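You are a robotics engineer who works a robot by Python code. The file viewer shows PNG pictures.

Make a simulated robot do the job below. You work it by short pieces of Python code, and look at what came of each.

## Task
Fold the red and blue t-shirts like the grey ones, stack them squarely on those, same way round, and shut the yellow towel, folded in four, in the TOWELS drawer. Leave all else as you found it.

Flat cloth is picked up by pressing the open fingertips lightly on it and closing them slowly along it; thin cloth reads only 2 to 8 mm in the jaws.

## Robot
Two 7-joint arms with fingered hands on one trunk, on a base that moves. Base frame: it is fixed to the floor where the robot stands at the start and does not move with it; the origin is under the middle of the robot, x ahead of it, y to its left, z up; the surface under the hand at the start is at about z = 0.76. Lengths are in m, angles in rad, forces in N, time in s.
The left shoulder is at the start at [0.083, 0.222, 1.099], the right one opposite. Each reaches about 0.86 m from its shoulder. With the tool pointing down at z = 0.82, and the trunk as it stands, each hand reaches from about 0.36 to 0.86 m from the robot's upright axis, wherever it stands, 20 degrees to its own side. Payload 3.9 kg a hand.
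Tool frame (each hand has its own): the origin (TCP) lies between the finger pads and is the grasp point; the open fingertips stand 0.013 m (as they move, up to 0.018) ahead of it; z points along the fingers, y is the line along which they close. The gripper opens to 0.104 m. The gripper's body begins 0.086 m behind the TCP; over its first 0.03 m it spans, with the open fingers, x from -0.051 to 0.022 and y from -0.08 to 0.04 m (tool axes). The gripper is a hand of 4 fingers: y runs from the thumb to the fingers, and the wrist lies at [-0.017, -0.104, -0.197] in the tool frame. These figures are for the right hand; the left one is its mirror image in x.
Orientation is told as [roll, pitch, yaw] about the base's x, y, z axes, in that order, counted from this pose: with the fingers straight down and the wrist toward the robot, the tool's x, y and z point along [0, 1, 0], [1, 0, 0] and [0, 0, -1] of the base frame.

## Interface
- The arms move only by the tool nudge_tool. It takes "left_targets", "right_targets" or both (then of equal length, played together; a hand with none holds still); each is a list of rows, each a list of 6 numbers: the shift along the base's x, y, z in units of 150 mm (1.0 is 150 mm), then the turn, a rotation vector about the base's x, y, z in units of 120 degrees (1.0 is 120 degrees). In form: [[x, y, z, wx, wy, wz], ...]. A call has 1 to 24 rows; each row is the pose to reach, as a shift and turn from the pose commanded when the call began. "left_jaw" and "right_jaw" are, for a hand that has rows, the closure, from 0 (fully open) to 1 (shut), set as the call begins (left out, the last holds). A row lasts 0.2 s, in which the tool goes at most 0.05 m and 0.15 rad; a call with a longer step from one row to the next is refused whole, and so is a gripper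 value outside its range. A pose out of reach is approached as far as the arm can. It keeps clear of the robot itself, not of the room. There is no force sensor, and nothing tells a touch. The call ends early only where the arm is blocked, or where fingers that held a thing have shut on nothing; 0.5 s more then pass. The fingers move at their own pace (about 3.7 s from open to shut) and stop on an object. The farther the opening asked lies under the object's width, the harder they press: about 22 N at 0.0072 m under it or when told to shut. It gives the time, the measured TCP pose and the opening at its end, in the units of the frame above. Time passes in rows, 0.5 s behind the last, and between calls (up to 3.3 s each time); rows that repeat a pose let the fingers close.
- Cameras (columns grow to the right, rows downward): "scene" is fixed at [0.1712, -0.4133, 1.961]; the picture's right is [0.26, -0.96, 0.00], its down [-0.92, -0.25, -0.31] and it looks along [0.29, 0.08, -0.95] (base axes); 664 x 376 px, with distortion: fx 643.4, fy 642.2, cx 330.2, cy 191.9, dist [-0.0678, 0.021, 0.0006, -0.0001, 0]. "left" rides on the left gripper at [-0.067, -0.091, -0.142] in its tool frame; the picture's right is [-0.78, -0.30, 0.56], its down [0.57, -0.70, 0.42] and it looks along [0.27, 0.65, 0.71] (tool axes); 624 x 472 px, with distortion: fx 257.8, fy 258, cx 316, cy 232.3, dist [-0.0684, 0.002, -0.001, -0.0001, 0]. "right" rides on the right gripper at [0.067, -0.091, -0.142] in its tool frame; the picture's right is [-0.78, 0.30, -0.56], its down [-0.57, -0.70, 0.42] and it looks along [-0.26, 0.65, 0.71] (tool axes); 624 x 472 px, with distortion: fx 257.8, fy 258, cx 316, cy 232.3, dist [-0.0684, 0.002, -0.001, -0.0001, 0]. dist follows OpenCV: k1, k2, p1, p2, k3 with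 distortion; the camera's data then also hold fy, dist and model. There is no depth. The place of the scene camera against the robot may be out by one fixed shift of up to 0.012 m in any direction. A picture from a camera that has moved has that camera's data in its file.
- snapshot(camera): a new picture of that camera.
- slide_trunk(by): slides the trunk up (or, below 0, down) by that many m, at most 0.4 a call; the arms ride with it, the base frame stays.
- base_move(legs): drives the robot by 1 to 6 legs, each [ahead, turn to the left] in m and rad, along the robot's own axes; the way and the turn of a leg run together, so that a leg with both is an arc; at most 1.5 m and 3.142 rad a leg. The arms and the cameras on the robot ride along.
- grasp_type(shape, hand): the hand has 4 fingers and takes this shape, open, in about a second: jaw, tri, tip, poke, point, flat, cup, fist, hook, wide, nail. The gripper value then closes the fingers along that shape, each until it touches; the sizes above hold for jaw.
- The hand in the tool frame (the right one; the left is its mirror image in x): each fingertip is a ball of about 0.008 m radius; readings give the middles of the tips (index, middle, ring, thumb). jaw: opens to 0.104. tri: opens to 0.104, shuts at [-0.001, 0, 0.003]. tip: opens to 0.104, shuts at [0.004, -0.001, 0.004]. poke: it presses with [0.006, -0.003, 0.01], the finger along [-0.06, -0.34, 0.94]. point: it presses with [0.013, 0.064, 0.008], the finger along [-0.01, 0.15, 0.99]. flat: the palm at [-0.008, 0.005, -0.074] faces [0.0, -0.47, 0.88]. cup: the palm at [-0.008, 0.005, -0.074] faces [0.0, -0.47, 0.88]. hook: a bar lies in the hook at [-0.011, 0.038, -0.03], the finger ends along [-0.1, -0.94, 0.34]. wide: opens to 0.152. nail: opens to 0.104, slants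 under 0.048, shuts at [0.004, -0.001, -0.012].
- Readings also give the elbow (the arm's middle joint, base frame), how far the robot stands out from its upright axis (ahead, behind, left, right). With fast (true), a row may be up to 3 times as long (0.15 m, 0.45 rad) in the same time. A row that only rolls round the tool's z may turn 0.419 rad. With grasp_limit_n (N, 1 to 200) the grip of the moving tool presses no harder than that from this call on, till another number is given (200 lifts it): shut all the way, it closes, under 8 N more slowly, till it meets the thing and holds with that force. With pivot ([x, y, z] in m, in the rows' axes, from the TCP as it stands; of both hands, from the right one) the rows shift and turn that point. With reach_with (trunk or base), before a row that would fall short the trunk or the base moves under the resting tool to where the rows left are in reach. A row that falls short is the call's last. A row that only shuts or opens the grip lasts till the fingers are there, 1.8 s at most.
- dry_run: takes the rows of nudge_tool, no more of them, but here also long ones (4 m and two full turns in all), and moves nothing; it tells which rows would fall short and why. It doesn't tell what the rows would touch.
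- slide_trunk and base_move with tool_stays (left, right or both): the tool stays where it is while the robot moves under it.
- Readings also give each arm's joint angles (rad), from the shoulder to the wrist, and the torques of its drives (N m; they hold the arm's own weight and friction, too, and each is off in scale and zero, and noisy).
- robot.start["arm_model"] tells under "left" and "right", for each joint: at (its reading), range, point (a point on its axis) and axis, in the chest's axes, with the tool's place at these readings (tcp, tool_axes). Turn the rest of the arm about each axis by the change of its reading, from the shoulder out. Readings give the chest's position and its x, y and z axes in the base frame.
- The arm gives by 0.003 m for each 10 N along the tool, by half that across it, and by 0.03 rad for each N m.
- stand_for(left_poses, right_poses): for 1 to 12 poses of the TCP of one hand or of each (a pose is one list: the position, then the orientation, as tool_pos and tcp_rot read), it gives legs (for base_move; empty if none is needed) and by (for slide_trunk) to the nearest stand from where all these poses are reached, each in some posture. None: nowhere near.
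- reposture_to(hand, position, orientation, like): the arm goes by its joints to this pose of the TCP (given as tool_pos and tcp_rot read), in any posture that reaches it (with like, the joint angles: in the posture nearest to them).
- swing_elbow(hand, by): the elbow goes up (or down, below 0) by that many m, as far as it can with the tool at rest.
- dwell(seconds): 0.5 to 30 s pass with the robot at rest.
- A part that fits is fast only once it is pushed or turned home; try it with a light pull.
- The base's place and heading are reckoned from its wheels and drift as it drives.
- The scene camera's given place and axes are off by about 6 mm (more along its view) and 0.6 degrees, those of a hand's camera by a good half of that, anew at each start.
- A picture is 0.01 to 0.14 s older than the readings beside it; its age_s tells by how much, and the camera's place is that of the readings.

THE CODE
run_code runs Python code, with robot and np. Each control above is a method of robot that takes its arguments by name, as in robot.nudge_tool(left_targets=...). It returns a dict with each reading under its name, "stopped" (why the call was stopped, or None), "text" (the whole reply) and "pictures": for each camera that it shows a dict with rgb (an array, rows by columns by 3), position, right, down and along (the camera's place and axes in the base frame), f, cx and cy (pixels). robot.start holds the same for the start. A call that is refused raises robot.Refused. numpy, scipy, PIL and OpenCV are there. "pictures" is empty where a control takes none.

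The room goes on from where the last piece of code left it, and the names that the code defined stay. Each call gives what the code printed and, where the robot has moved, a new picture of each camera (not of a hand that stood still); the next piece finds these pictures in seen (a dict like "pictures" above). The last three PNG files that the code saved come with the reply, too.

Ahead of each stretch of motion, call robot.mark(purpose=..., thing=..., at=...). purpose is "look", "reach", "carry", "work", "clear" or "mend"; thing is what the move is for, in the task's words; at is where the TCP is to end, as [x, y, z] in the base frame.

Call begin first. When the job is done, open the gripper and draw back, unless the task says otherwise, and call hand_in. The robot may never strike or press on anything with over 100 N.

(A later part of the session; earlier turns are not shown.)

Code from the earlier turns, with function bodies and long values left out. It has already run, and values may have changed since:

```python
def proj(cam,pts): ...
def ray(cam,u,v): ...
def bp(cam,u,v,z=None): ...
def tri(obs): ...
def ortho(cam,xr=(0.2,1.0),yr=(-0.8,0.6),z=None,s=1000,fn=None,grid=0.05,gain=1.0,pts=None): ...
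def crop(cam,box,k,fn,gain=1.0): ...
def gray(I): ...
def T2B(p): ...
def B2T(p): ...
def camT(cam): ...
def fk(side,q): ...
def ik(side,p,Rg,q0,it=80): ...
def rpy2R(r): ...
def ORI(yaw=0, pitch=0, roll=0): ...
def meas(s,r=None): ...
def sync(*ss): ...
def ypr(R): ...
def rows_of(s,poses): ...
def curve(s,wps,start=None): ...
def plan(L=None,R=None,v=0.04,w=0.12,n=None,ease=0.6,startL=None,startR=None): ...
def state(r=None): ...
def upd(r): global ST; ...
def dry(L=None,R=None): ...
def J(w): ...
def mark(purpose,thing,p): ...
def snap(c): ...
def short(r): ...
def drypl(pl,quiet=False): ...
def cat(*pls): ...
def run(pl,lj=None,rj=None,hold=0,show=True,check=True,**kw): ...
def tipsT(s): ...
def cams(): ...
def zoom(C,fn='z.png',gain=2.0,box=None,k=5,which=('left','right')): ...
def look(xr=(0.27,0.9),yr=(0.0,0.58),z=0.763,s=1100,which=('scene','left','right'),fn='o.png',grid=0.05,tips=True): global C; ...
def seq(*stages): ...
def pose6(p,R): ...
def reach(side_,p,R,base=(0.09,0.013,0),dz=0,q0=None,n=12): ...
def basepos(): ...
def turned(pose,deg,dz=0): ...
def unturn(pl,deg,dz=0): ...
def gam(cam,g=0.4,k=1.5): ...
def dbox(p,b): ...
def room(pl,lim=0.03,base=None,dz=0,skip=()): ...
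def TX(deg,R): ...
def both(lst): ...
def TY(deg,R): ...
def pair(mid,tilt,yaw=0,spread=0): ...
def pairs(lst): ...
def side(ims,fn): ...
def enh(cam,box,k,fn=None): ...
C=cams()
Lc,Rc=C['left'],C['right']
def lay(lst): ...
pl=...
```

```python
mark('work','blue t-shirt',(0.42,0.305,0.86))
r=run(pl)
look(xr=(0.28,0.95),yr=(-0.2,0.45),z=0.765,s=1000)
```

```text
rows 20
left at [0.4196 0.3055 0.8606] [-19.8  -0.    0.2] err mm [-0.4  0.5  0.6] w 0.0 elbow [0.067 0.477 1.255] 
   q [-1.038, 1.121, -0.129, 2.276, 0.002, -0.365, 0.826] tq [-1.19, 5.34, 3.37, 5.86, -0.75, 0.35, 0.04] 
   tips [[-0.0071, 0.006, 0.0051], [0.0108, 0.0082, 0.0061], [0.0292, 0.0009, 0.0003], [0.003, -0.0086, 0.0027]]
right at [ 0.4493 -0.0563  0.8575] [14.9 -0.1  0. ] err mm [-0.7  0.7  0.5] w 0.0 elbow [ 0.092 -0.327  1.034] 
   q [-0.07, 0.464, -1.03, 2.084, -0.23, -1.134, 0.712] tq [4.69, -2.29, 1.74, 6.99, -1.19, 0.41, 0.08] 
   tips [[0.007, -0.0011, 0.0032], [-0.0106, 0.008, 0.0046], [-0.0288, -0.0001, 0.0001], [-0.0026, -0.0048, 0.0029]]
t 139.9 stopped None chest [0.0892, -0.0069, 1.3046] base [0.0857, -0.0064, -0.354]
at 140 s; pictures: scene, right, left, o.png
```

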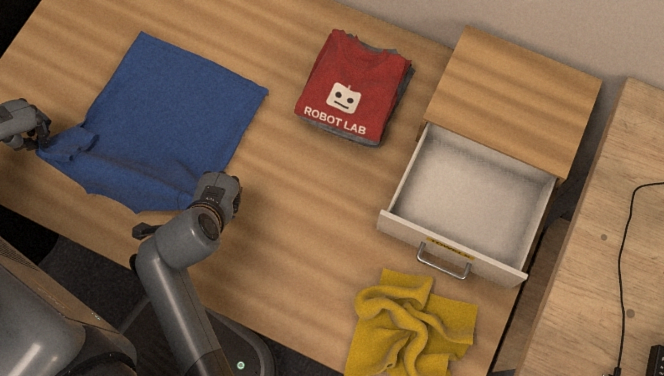

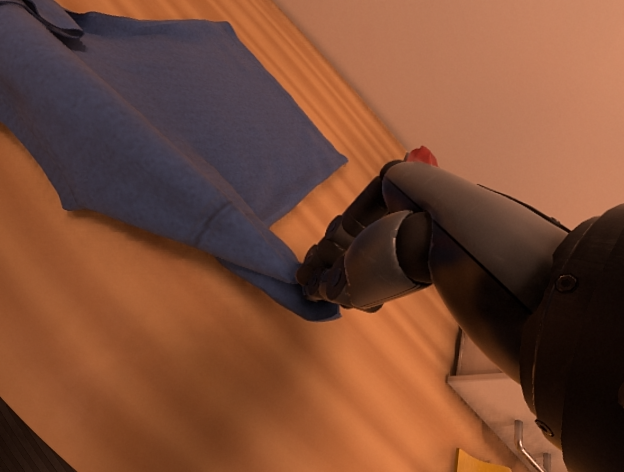

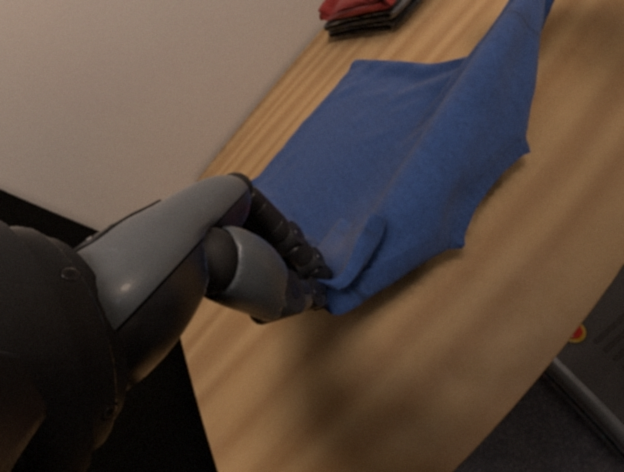

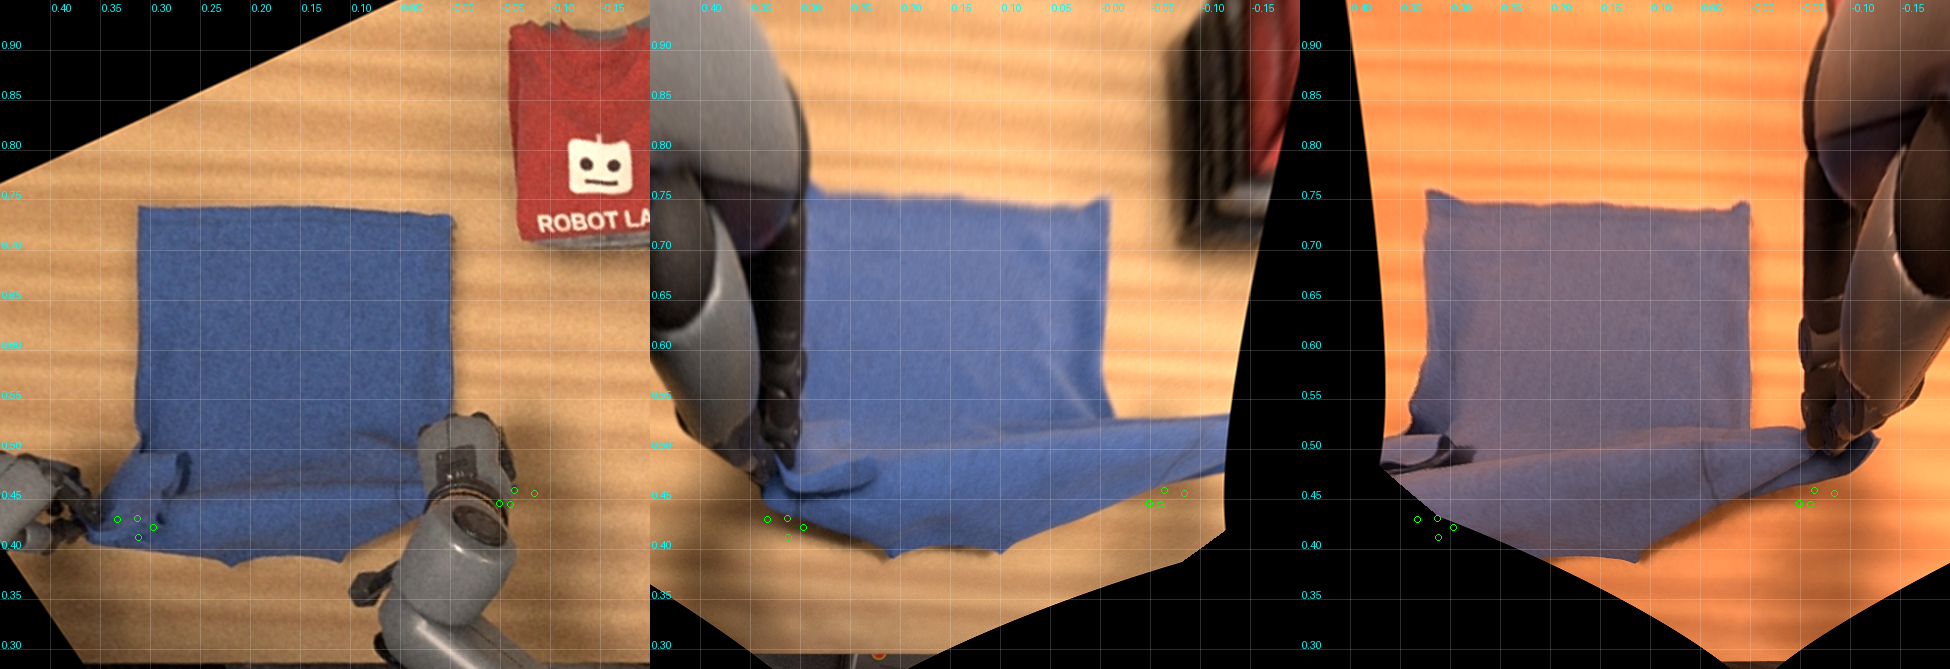

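```python
Sc,Lc,Rc=C['scene'],C['left'],C['right']
print(tri([(Sc,135,213),(Lc,529,151),(Rc,65,210)]));print(tri([(Sc,87,192.5),(Lc,463,247)]))
print('hem',bp(Sc,141,31.5,0.765),bp(Sc,269,90,0.765))
print('R shoulder',tri([(Lc,541,18),(Rc,197,247)]))
```

```text
(array([0.3874873 , 0.10759709, 0.77665681]), [array([ 0.4, -1. ]), array([5.7, 1.5]), array([ 2.5, -2.3])])
(array([0.38245352, 0.21256953, 0.78206212]), [array([ 0.3, -1.3]), array([3.3, 1.1])])
hem [0.74175911 0.30966376 0.765     ] [ 0.73399103 -0.00366262  0.765     ]
R shoulder (array([0.42264448, 0.01732855, 0.83248341]), [array([6.4, 1.9]), array([ 5.6, -6.1])])
at 140 s; pictures: none, as the robot has not moved
```

```python
pl=plan(**lay([(0.43,0.83,-3,-0.003,0.03),(0.432,0.798,-6,-0.003,0.03),(0.412,0.790,-6,-0.003,0.032),(0.392,0.788,-6,-0.003,0.034)]),v=0.017)
room(pl)
mark('work','blue t-shirt',(0.392,0.305,0.788))
r=run(pl)
look(xr=(0.28,0.85),yr=(-0.2,0.45),z=0.765,s=1000)
```

```text
rows 8
left at [0.3909 0.3057 0.7889] [-19.8  -6.1   0.1] err mm [-1.1  0.7  0.9] w 0.0 elbow [0.076 0.469 1.214] 
   q [-0.871, 1.052, -0.342, 2.112, -0.014, -0.403, 0.78] tq [-1.63, 6.27, 2.99, 6.54, -0.66, 0.32, 0.05] 
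   tips [[-0.0067, 0.0048, 0.0051], [0.0108, 0.0082, 0.0061], [0.0292, 0.0009, 0.0003], [0.003, -0.0086, 0.0027]]
right at [ 0.4249 -0.0564  0.7865] [14.9 -6.1 -0.1] err mm [-1.1  0.6  1.5] w 0.0 elbow [ 0.089 -0.319  1.032] 
   q [-0.08, 0.438, -1.063, 1.904, -0.218, -1.059, 0.744] tq [3.92, -1.62, 0.85, 6.95, -1.19, 0.36, 0.07] 
   tips [[0.007, -0.0011, 0.0032], [-0.0106, 0.008, 0.0046], [-0.0288, -0.0001, 0.0001], [-0.0026, -0.0048, 0.0029]]
t 142.2 stopped None chest [0.0883, -0.0067, 1.3046] base [0.0857, -0.0064, -0.354]
at 142 s; pictures: scene, right, left, o.png
```

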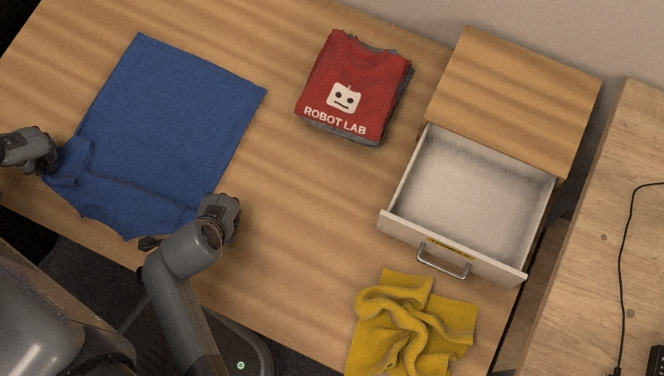

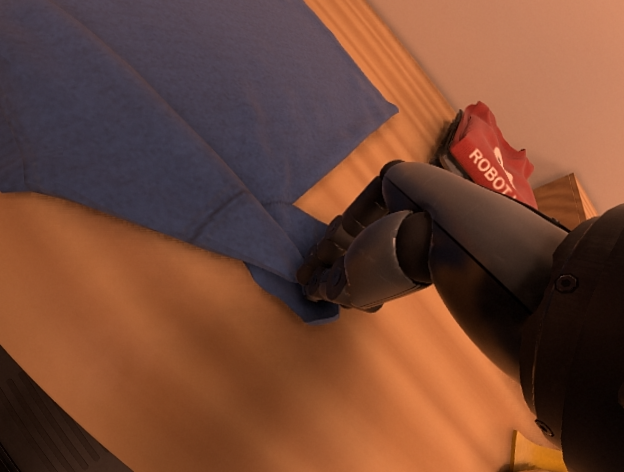

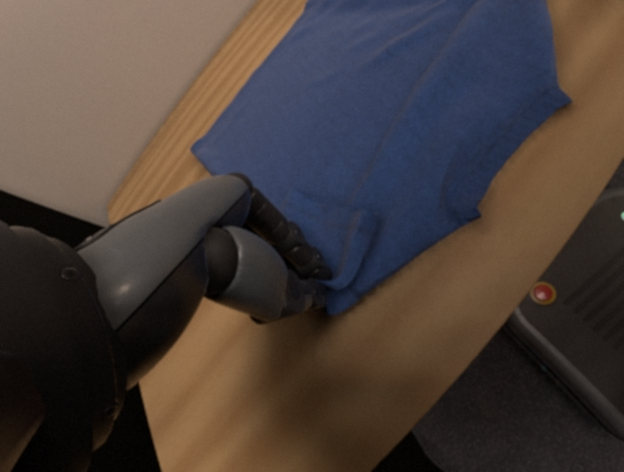

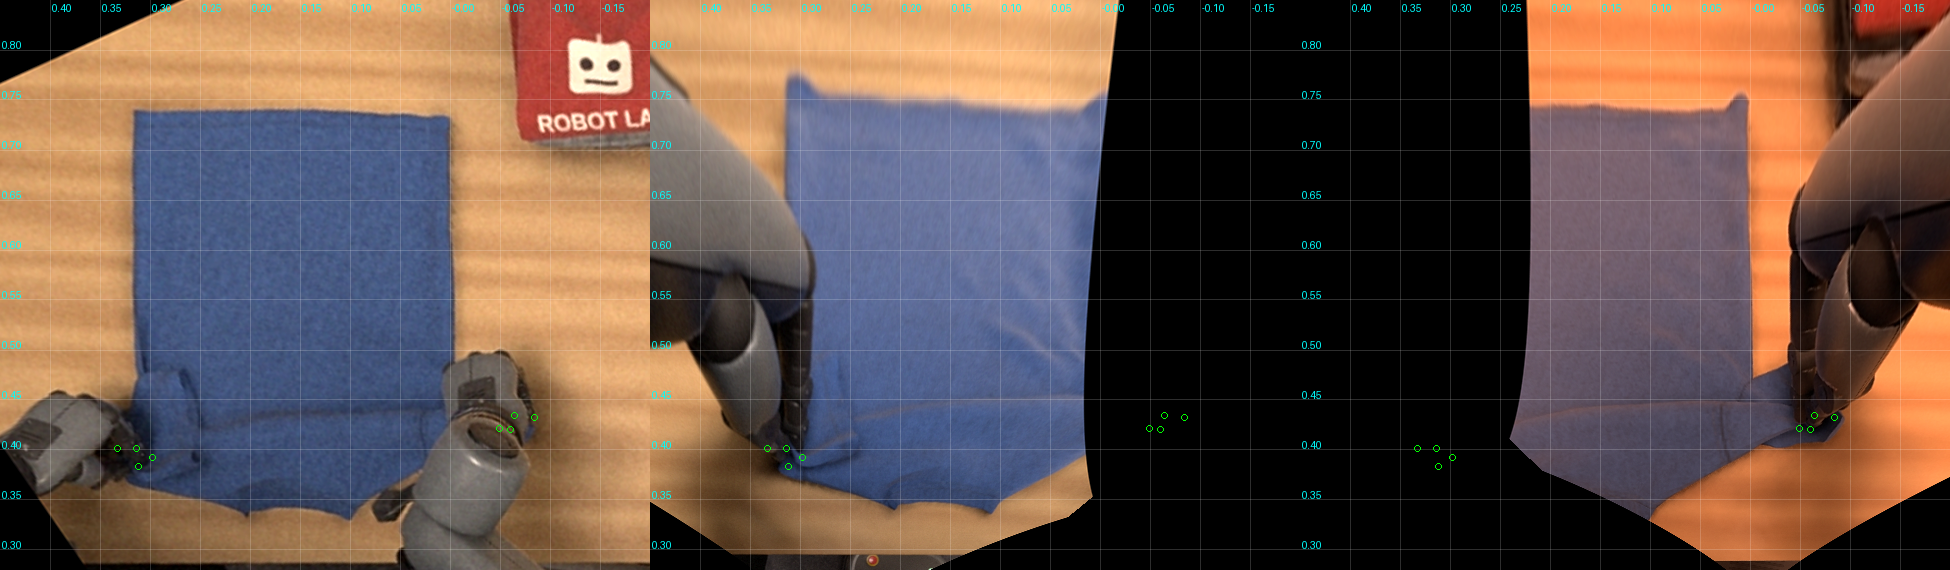

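```python
pl=plan(**lay([(0.362,0.787,-9,-0.003,0.034)]),v=0.012)
mark('work','blue t-shirt',(0.362,0.305,0.787))
r=run(pl)
look(xr=(0.26,0.83),yr=(-0.2,0.45),z=0.765,s=1000)
side([enh(C['left'],(280,40,600,340),3),enh(C['right'],(0,40,360,340),3)],'z1.png')
```

```text
rows 3
left at [0.3615 0.3053 0.7876] [-19.8  -9.1   0.2] err mm [-0.5  0.3  0.6] w 0.0 elbow [0.066 0.469 1.225] 
   q [-0.934, 1.058, -0.344, 2.145, -0.03, -0.431, 0.778] tq [-1.68, 6.09, 2.33, 6.56, -0.66, 0.22, 0.04] 
   tips [[-0.0067, 0.0048, 0.0051], [0.0108, 0.0082, 0.0061], [0.0292, 0.0009, 0.0003], [0.003, -0.0086, 0.0027]]
right at [ 0.3947 -0.0569  0.7853] [14.8 -9.2 -0.1] err mm [-1.3  0.1  1.3] w 0.0 elbow [ 0.073 -0.321  1.035] 
   q [-0.129, 0.459, -1.084, 1.953, -0.223, -1.112, 0.738] tq [4.0, -1.78, 1.0, 7.14, -1.12, 0.19, 0.03] 
   tips [[0.007, -0.0011, 0.0032], [-0.0106, 0.008, 0.0046], [-0.0288, -0.0001, 0.0001], [-0.0026, -0.0048, 0.0029]]
t 143.4 stopped None chest [0.0885, -0.0067, 1.3046] base [0.0856, -0.0064, -0.354]
at 143 s; pictures: scene, right, left, o.png, z1.png
```

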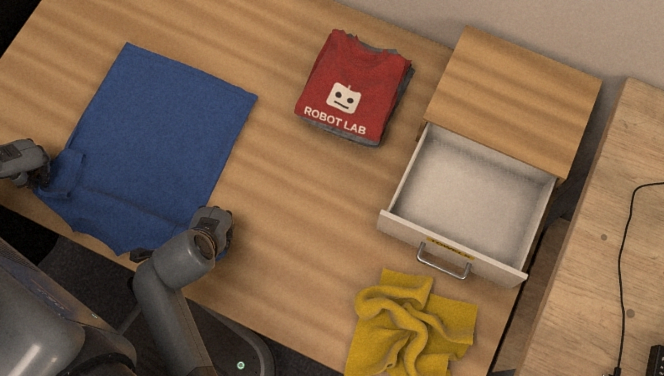

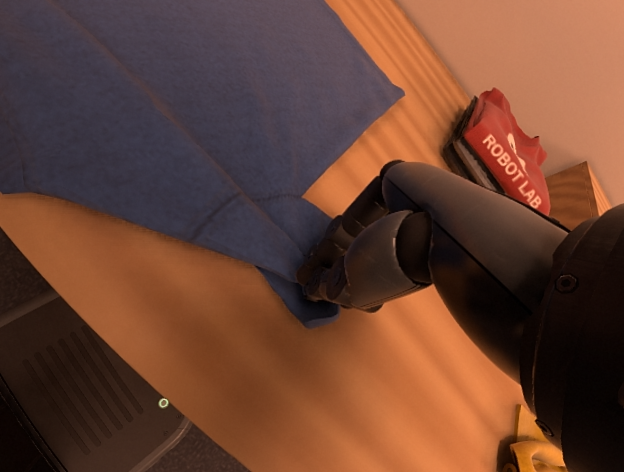

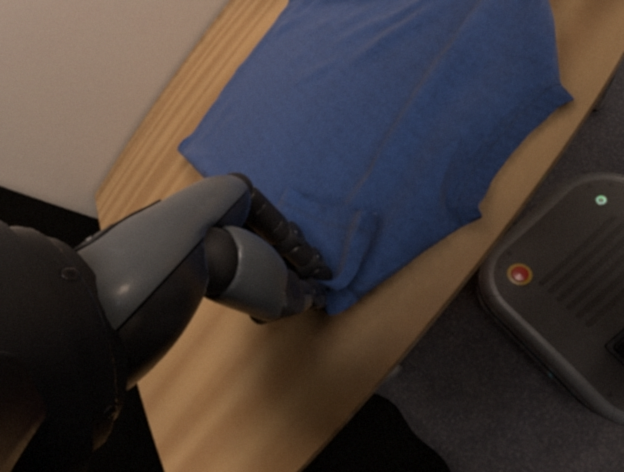

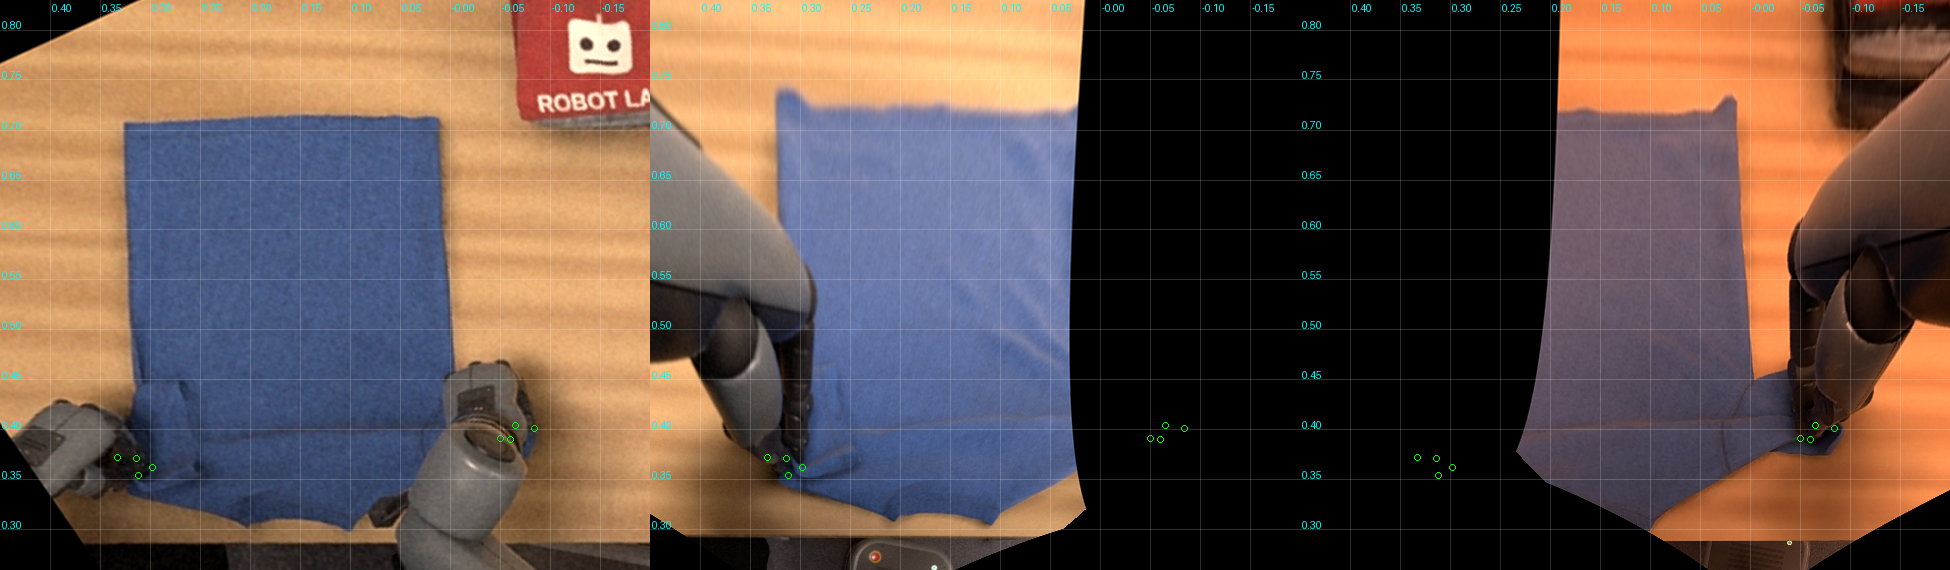

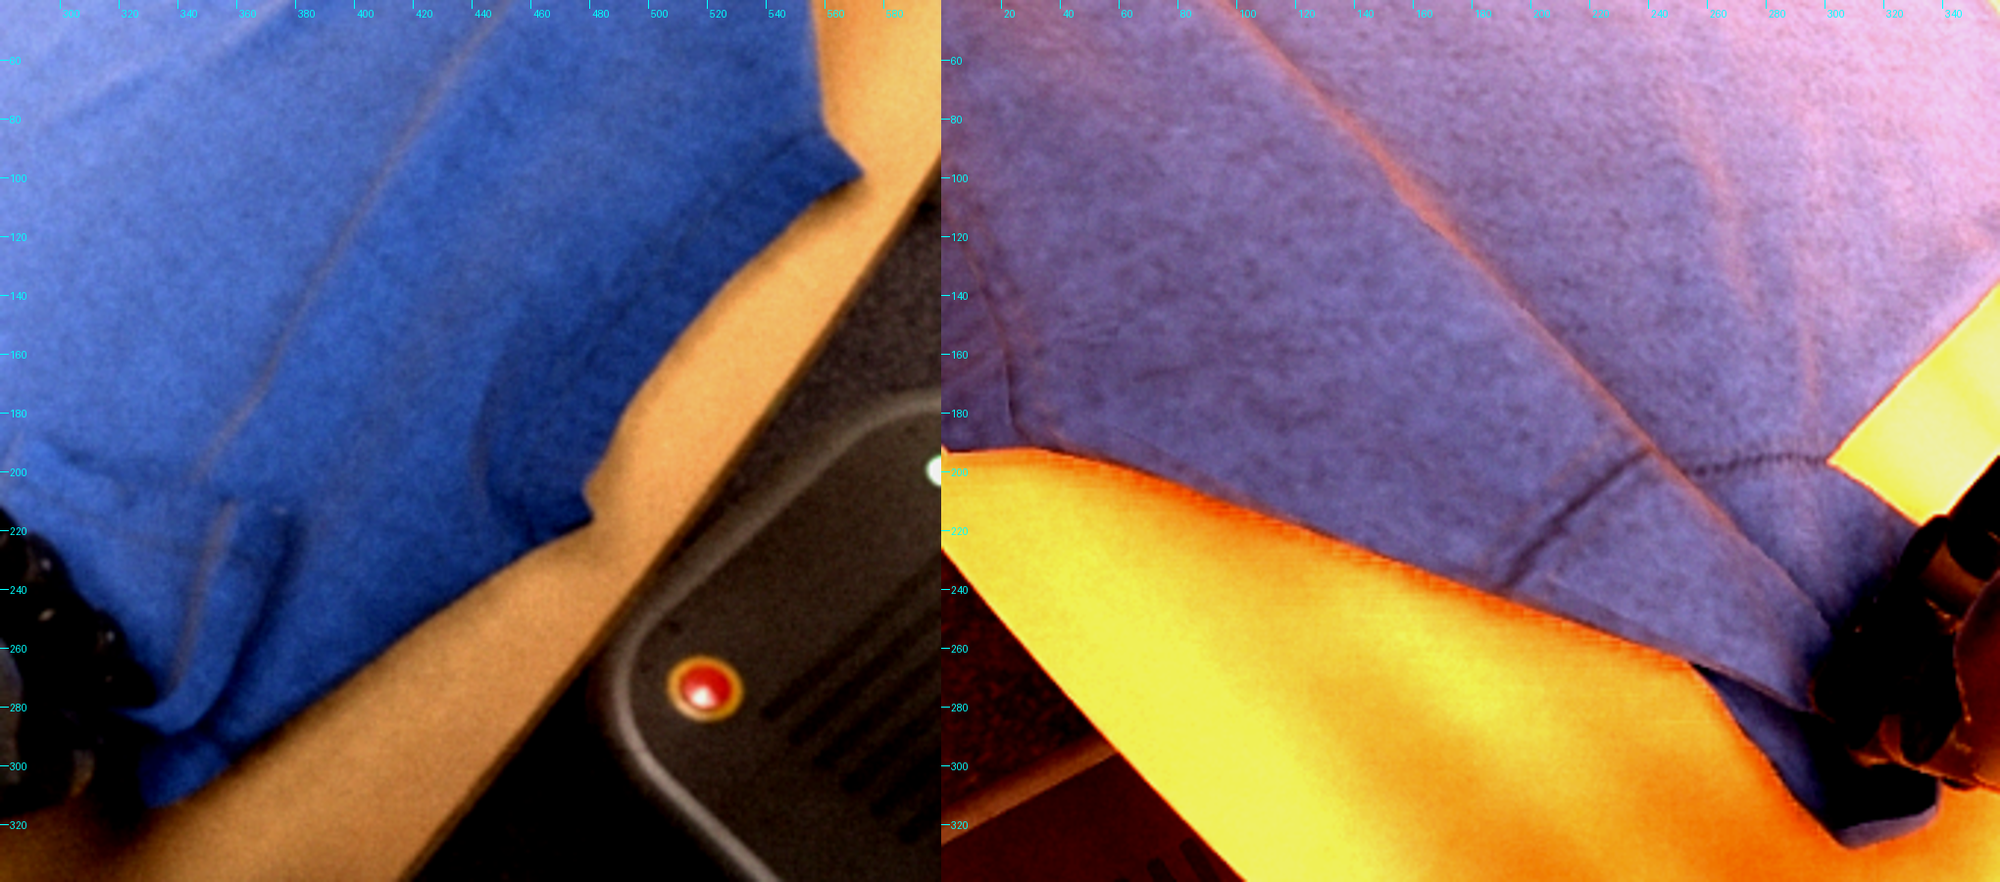

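```python
DZ=-0.13
rel=dict(L=[((0.362,0.310,0.792),ORI(-20,-6))],R=[((0.398,-0.065,0.79),ORI(15,-6))],n=4,ease=0)
hL=np.array([0.675,0.168,0.777]);cR=np.array([0.345,0.16,0.774]);oL=ORI(-80,2);oR=ORI(88,2)
go=dict(L=[((0.375,0.315,0.84),ORI(-22,-3)),((0.55,0.24,0.93),ORI(-55,2)),(hL+[0,0,0.045-DZ],oL)],R=[((0.40,-0.065,0.84),ORI(18,-3)),((0.385,0.04,0.93),ORI(58,2)),(cR+[0,0,0.045-DZ],oR)])
pa=seq(rel,go);room(pa);print(drypl(pa))
pb=seq(dict(L=[(hL,oL)],R=[(cR,oR)],startL=(hL+[0,0,0.045],oL),startR=(cR+[0,0,0.045],oR),n=3),dict(L=[(hL+[0.05,0,0],oL)],R=[(cR,oR)]),dict(L=[(hL+[0.10,0,0],oL)],R=[(cR+[0.05,0,0.05],oR)]))
print(drypl(cat(pa,unturn(pb,0,DZ))))
```

```text
near: {('left', 'elbow', 'panel'): (0.023, 9)}
True
True
at 143 s; pictures: scene
```

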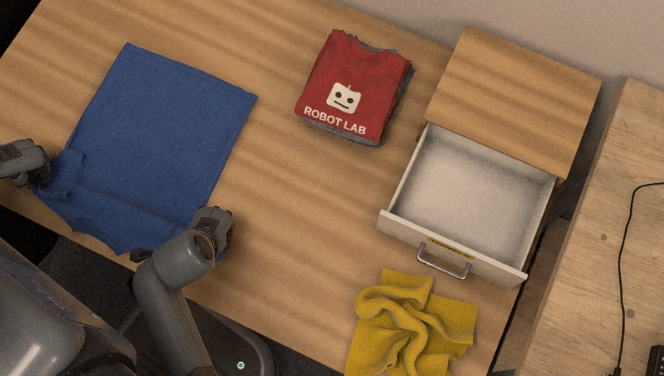

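```python
mark('reach','blue t-shirt',hL+[0,0,0.045])
r=run(pa,lj=J(0.10),rj=J(0.095))
look(xr=(0.26,0.83),yr=(-0.2,0.45),z=0.765,s=1000,fn='o1.png');PIC6=C
r=upd(robot.slide_trunk(by=DZ));sync();state()
look(xr=(0.26,0.83),yr=(-0.2,0.45),z=0.765,s=1000)
```

```text
rows 18
left at [0.6745 0.1688 0.9521] [-80.    2.   -0.1] err mm [-0.5  0.8  0.1] w 0.0953 elbow [0.378 0.443 1.256] 
   q [0.674, 1.297, -0.906, 1.751, 1.894, -0.848, -0.895] tq [9.29, 9.74, 7.4, 2.18, -0.22, 0.4, 0.07] 
   tips [[-0.0119, 0.0577, 0.0029], [0.0107, 0.0583, 0.004], [0.0348, 0.0582, 0.0007], [0.0003, -0.0587, 0.0022]]
right at [0.3441 0.1602 0.9501] [88.1  1.6 -0.4] err mm [-0.9  0.2  1.1] w 0.0935 elbow [ 0.262 -0.276  1.055] 
   q [0.497, 0.23, -1.363, 2.124, 0.557, -1.236, -0.019] tq [6.47, -5.23, 3.95, 6.59, -0.84, 0.81, 0.16] 
   tips [[0.011, 0.0508, 0.0054], [-0.0119, 0.0555, 0.0042], [-0.0338, 0.0555, 0.0001], [-0.0002, -0.0564, 0.0033]]
t 148.1 stopped None chest [0.0894, -0.0067, 1.3048] base [0.0856, -0.0064, -0.354]
left at [0.6738 0.1685 0.8232] [-79.9   2.    0. ] err mm [0. 0. 0.] w 0.0953 elbow [0.378 0.443 1.128] 
   q [0.682, 1.302, -0.916, 1.754, 1.897, -0.841, -0.894] tq [9.42, 8.89, 7.41, 1.25, -0.24, 0.42, -0.03] 
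   tips [[-0.0119, 0.0577, 0.0029], [0.0107, 0.0583, 0.004], [0.0348, 0.0582, 0.0007], [0.0003, -0.0587, 0.0022]]
right at [0.3438 0.1605 0.8211] [88.   1.8 -0.4] err mm [0. 0. 0.] w 0.0935 elbow [ 0.262 -0.277  0.925] 
   q [0.497, 0.23, -1.361, 2.124, 0.557, -1.234, -0.017] tq [6.87, -5.24, 3.59, 5.95, -0.92, 0.89, 0.09] 
   tips [[0.011, 0.0508, 0.0054], [-0.0119, 0.0555, 0.0042], [-0.0338, 0.0555, 0.0001], [-0.0002, -0.0564, 0.0033]]
t 150.3 stopped None chest [0.0884, -0.0066, 1.1748] base [0.0856, -0.0064, -0.354]
at 150 s; pictures: scene, right, left, o1.png, o.png
```

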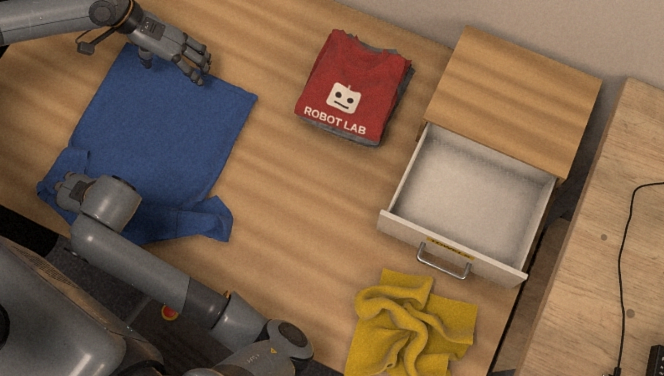

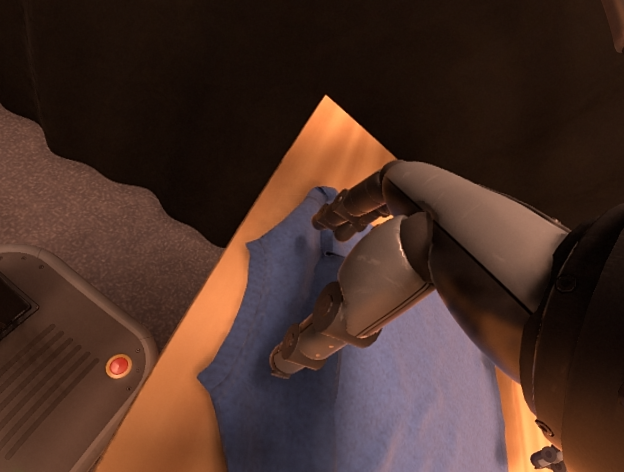

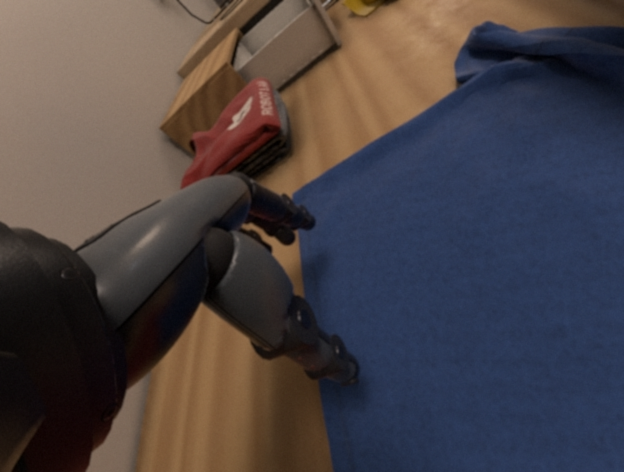

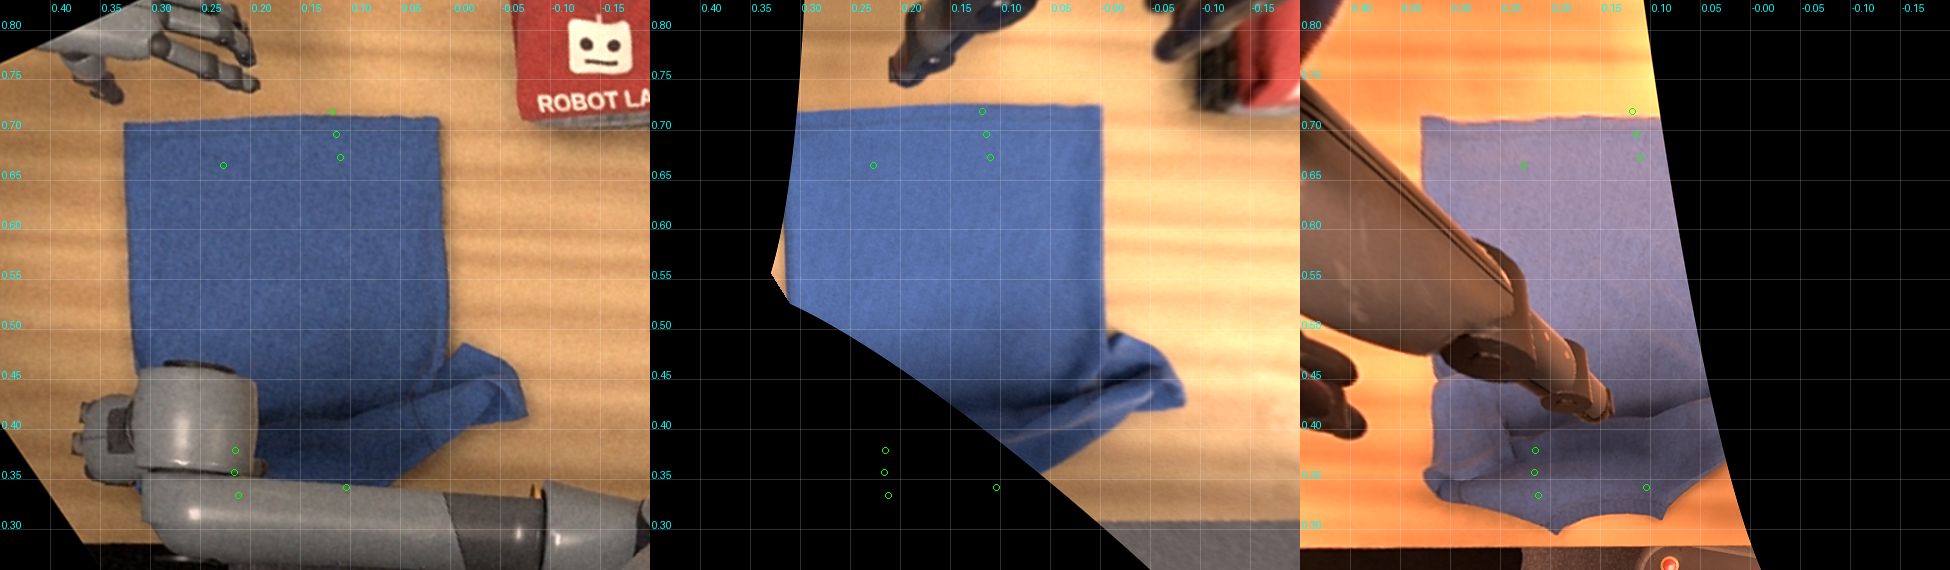

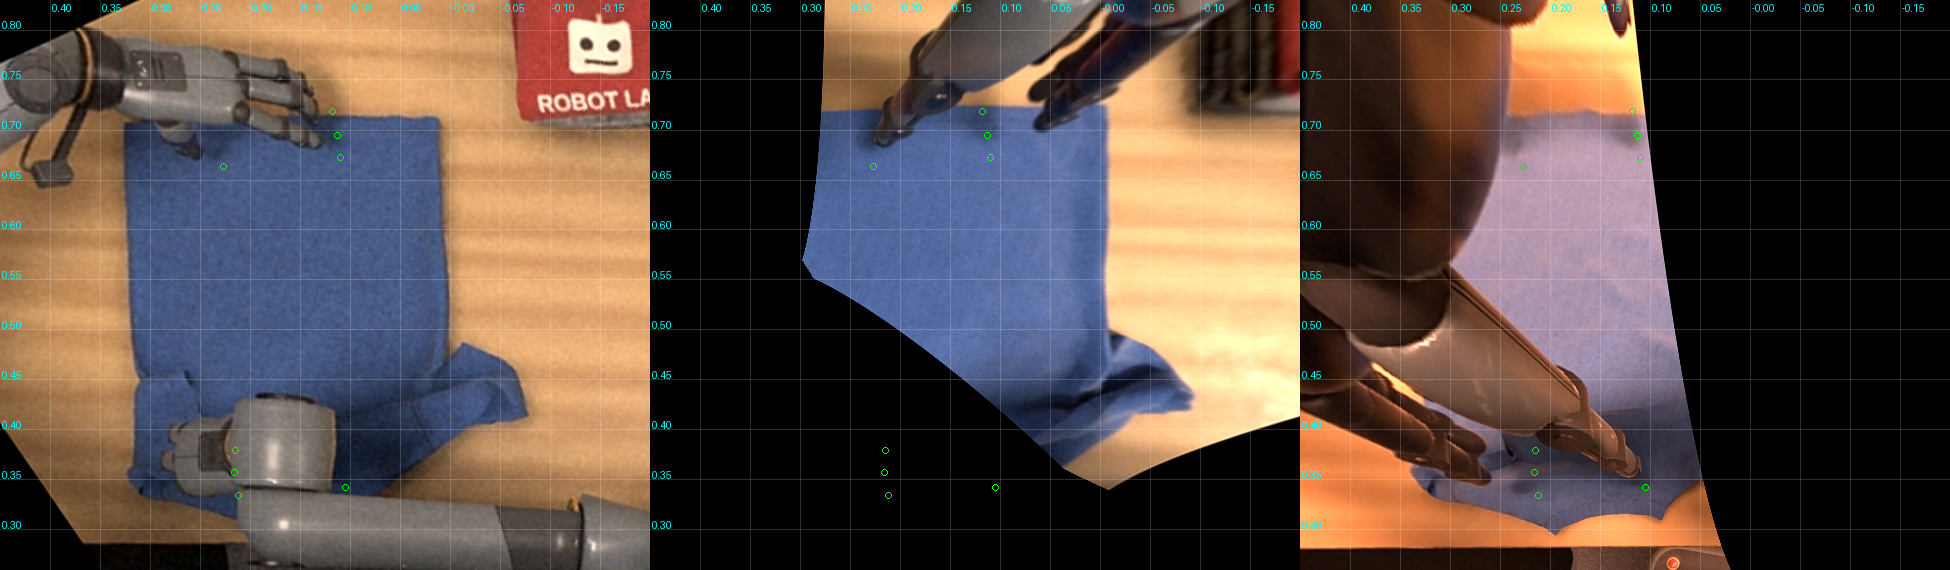

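```python
hL=np.array([0.678,0.168,0.777]);cR=np.array([0.345,0.16,0.774]);oL=ORI(-80,1);oR=ORI(88,0.5)
mark('work','blue t-shirt',hL+[0.095,0,0])
pb=seq(dict(L=[(hL,oL)],R=[(cR,oR)],n=3),dict(L=[(hL+[0.045,0,0],oL)],R=[(cR,oR)],v=0.012))
r=run(pb)
look(xr=(0.26,0.83),yr=(-0.2,0.45),z=0.765,s=1000)
```

```text
rows 8
left at [0.7232 0.1678 0.7777] [-79.9   1.2   0.1] err mm [ 0.2 -0.2  0.7] w 0.0946 elbow [0.411 0.401 1.088] 
   q [0.738, 1.075, -0.929, 1.426, 1.864, -0.918, -1.026] tq [10.63, 9.07, 6.44, 1.9, -0.61, 0.46, 0.03] 
   tips [[-0.0119, 0.0577, 0.0029], [0.0107, 0.0573, 0.0045], [0.0348, 0.0582, 0.0007], [0.0, -0.0589, 0.0013]]
right at [0.3449 0.1598 0.7737] [88.   0.7  0.1] err mm [-0.1 -0.2 -0.3] w 0.0942 elbow [ 0.253 -0.278  0.921] 
   q [0.469, 0.239, -1.407, 2.019, 0.538, -1.14, -0.058] tq [6.54, -5.14, 2.78, 5.84, -0.55, 0.57, 0.11] 
   tips [[0.0119, 0.055, 0.0048], [-0.0115, 0.0561, 0.0042], [-0.0338, 0.0555, 0.0001], [0.0001, -0.0558, 0.002]]
t 152.3 stopped None chest [0.0883, -0.0067, 1.1747] base [0.0856, -0.0064, -0.354]
at 152 s; pictures: scene, right, left, o.png
```

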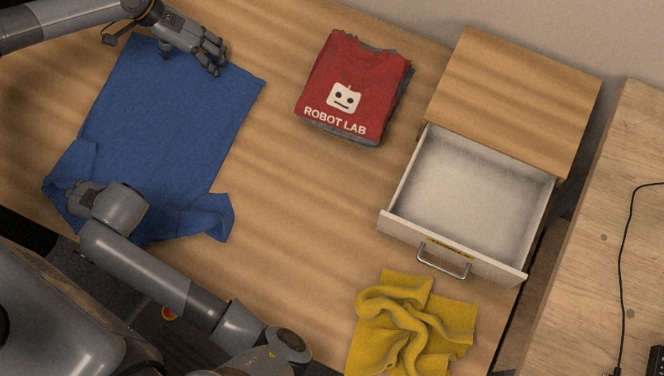

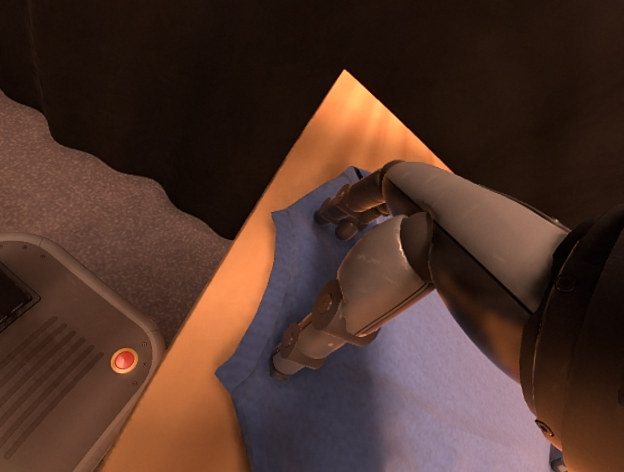

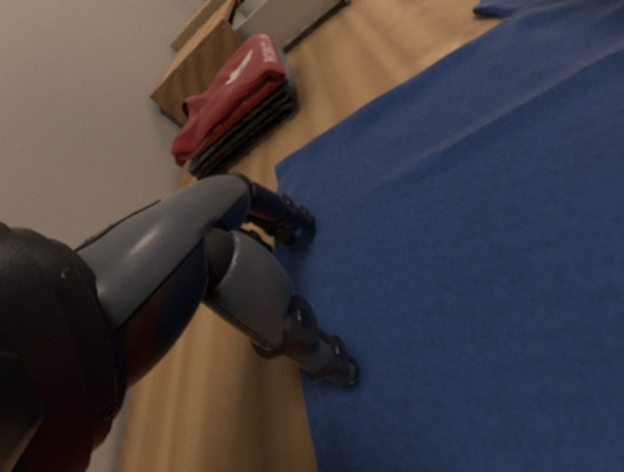

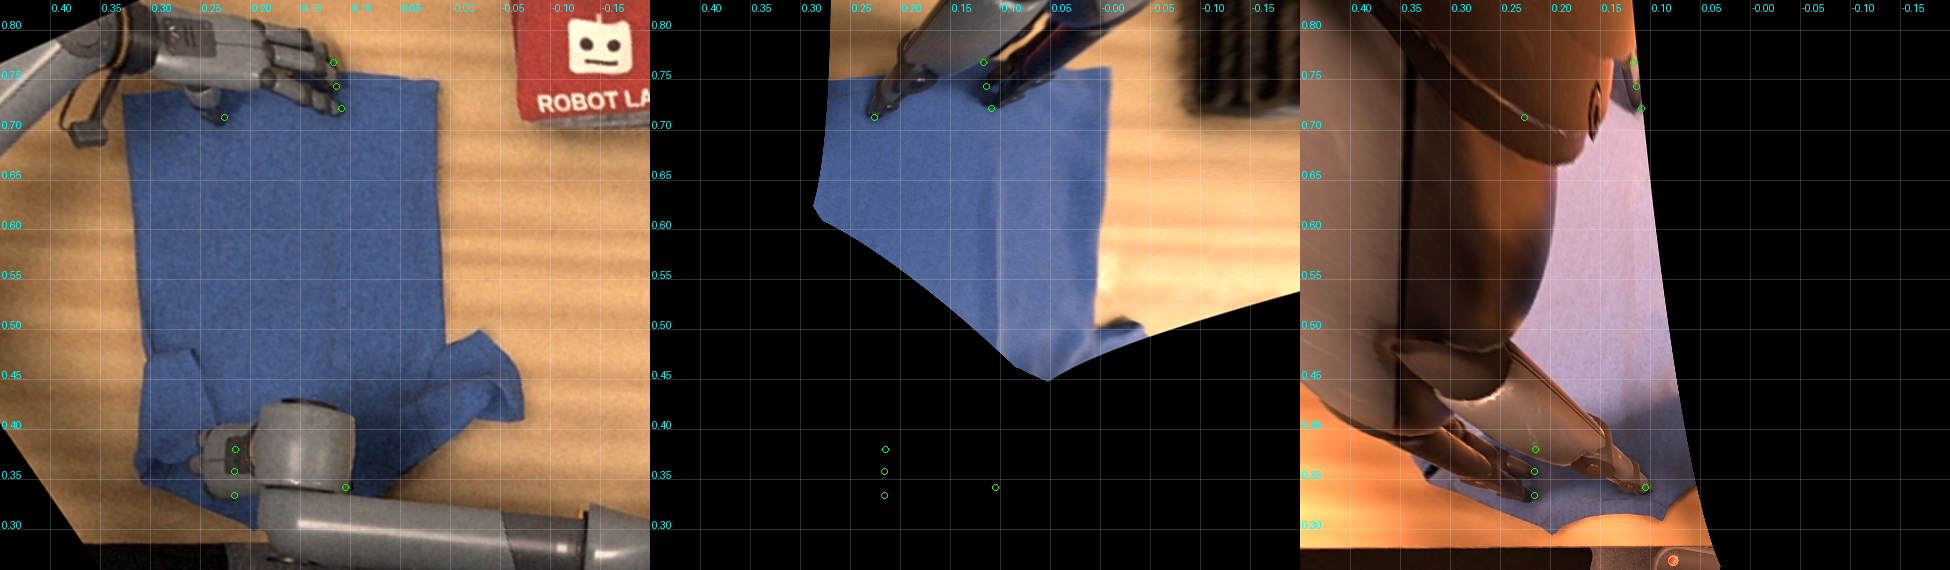

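```python
h1=hL+[0.045,0,-0.001];h2=h1+[0.055,0.0,0]
mark('work','blue t-shirt',h2)
pl=seq(dict(L=[(h1,oL)],R=[(cR+[0.003,0,0.035],oR)],n=2),
       dict(L=[(h2,oL)],R=[((0.42,0.04,0.85),ORI(75,0))],n=6),
       dict(L=[(h2+[0,0,0.04],oL),((0.78,0.06,0.86),ORI(-75,0))],R=[((0.45,-0.03,0.86),ORI(65,0)),((0.48,-0.09,0.865),ORI(58,0))]))
room(pl)
r=run(pl)
look(xr=(0.3,0.87),yr=(-0.2,0.45),z=0.765,s=1000)
enh(C['right'],(120,130,380,360),5,'z1.png')
```

```text
rows 14
left at [0.7802 0.06   0.8599] [-75.1  -0.   -0.1] err mm [ 0.2  0.  -0.1] w 0.0986 elbow [0.465 0.336 1.111] 
   q [1.019, 0.888, -1.005, 1.319, 1.719, -0.97, -0.686] tq [12.92, 7.39, 7.47, 2.75, -0.17, 0.49, -0.03] 
   tips [[-0.0119, 0.0577, 0.0029], [0.0107, 0.0584, 0.0041], [0.0348, 0.0582, 0.0007], [0.0002, -0.057, 0.0012]]
right at [ 0.4803 -0.0904  0.864 ] [58.  -0.   0.1] err mm [ 0.3 -0.4 -1. ] w 0.0924 elbow [ 0.192 -0.425  0.977] 
   q [0.321, 0.789, -0.752, 2.372, 0.838, -1.23, 0.0] tq [9.11, 2.0, 4.79, 5.14, -0.93, 0.62, 0.19] 
   tips [[0.0119, 0.055, 0.0048], [-0.0116, 0.0555, 0.0043], [-0.0338, 0.0555, 0.0001], [0.0003, -0.0565, 0.0019]]
t 155.7 stopped None chest [0.0888, -0.0063, 1.1746] base [0.0856, -0.0064, -0.354]
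at 156 s; pictures: scene, right, left, o.png, z1.png
```

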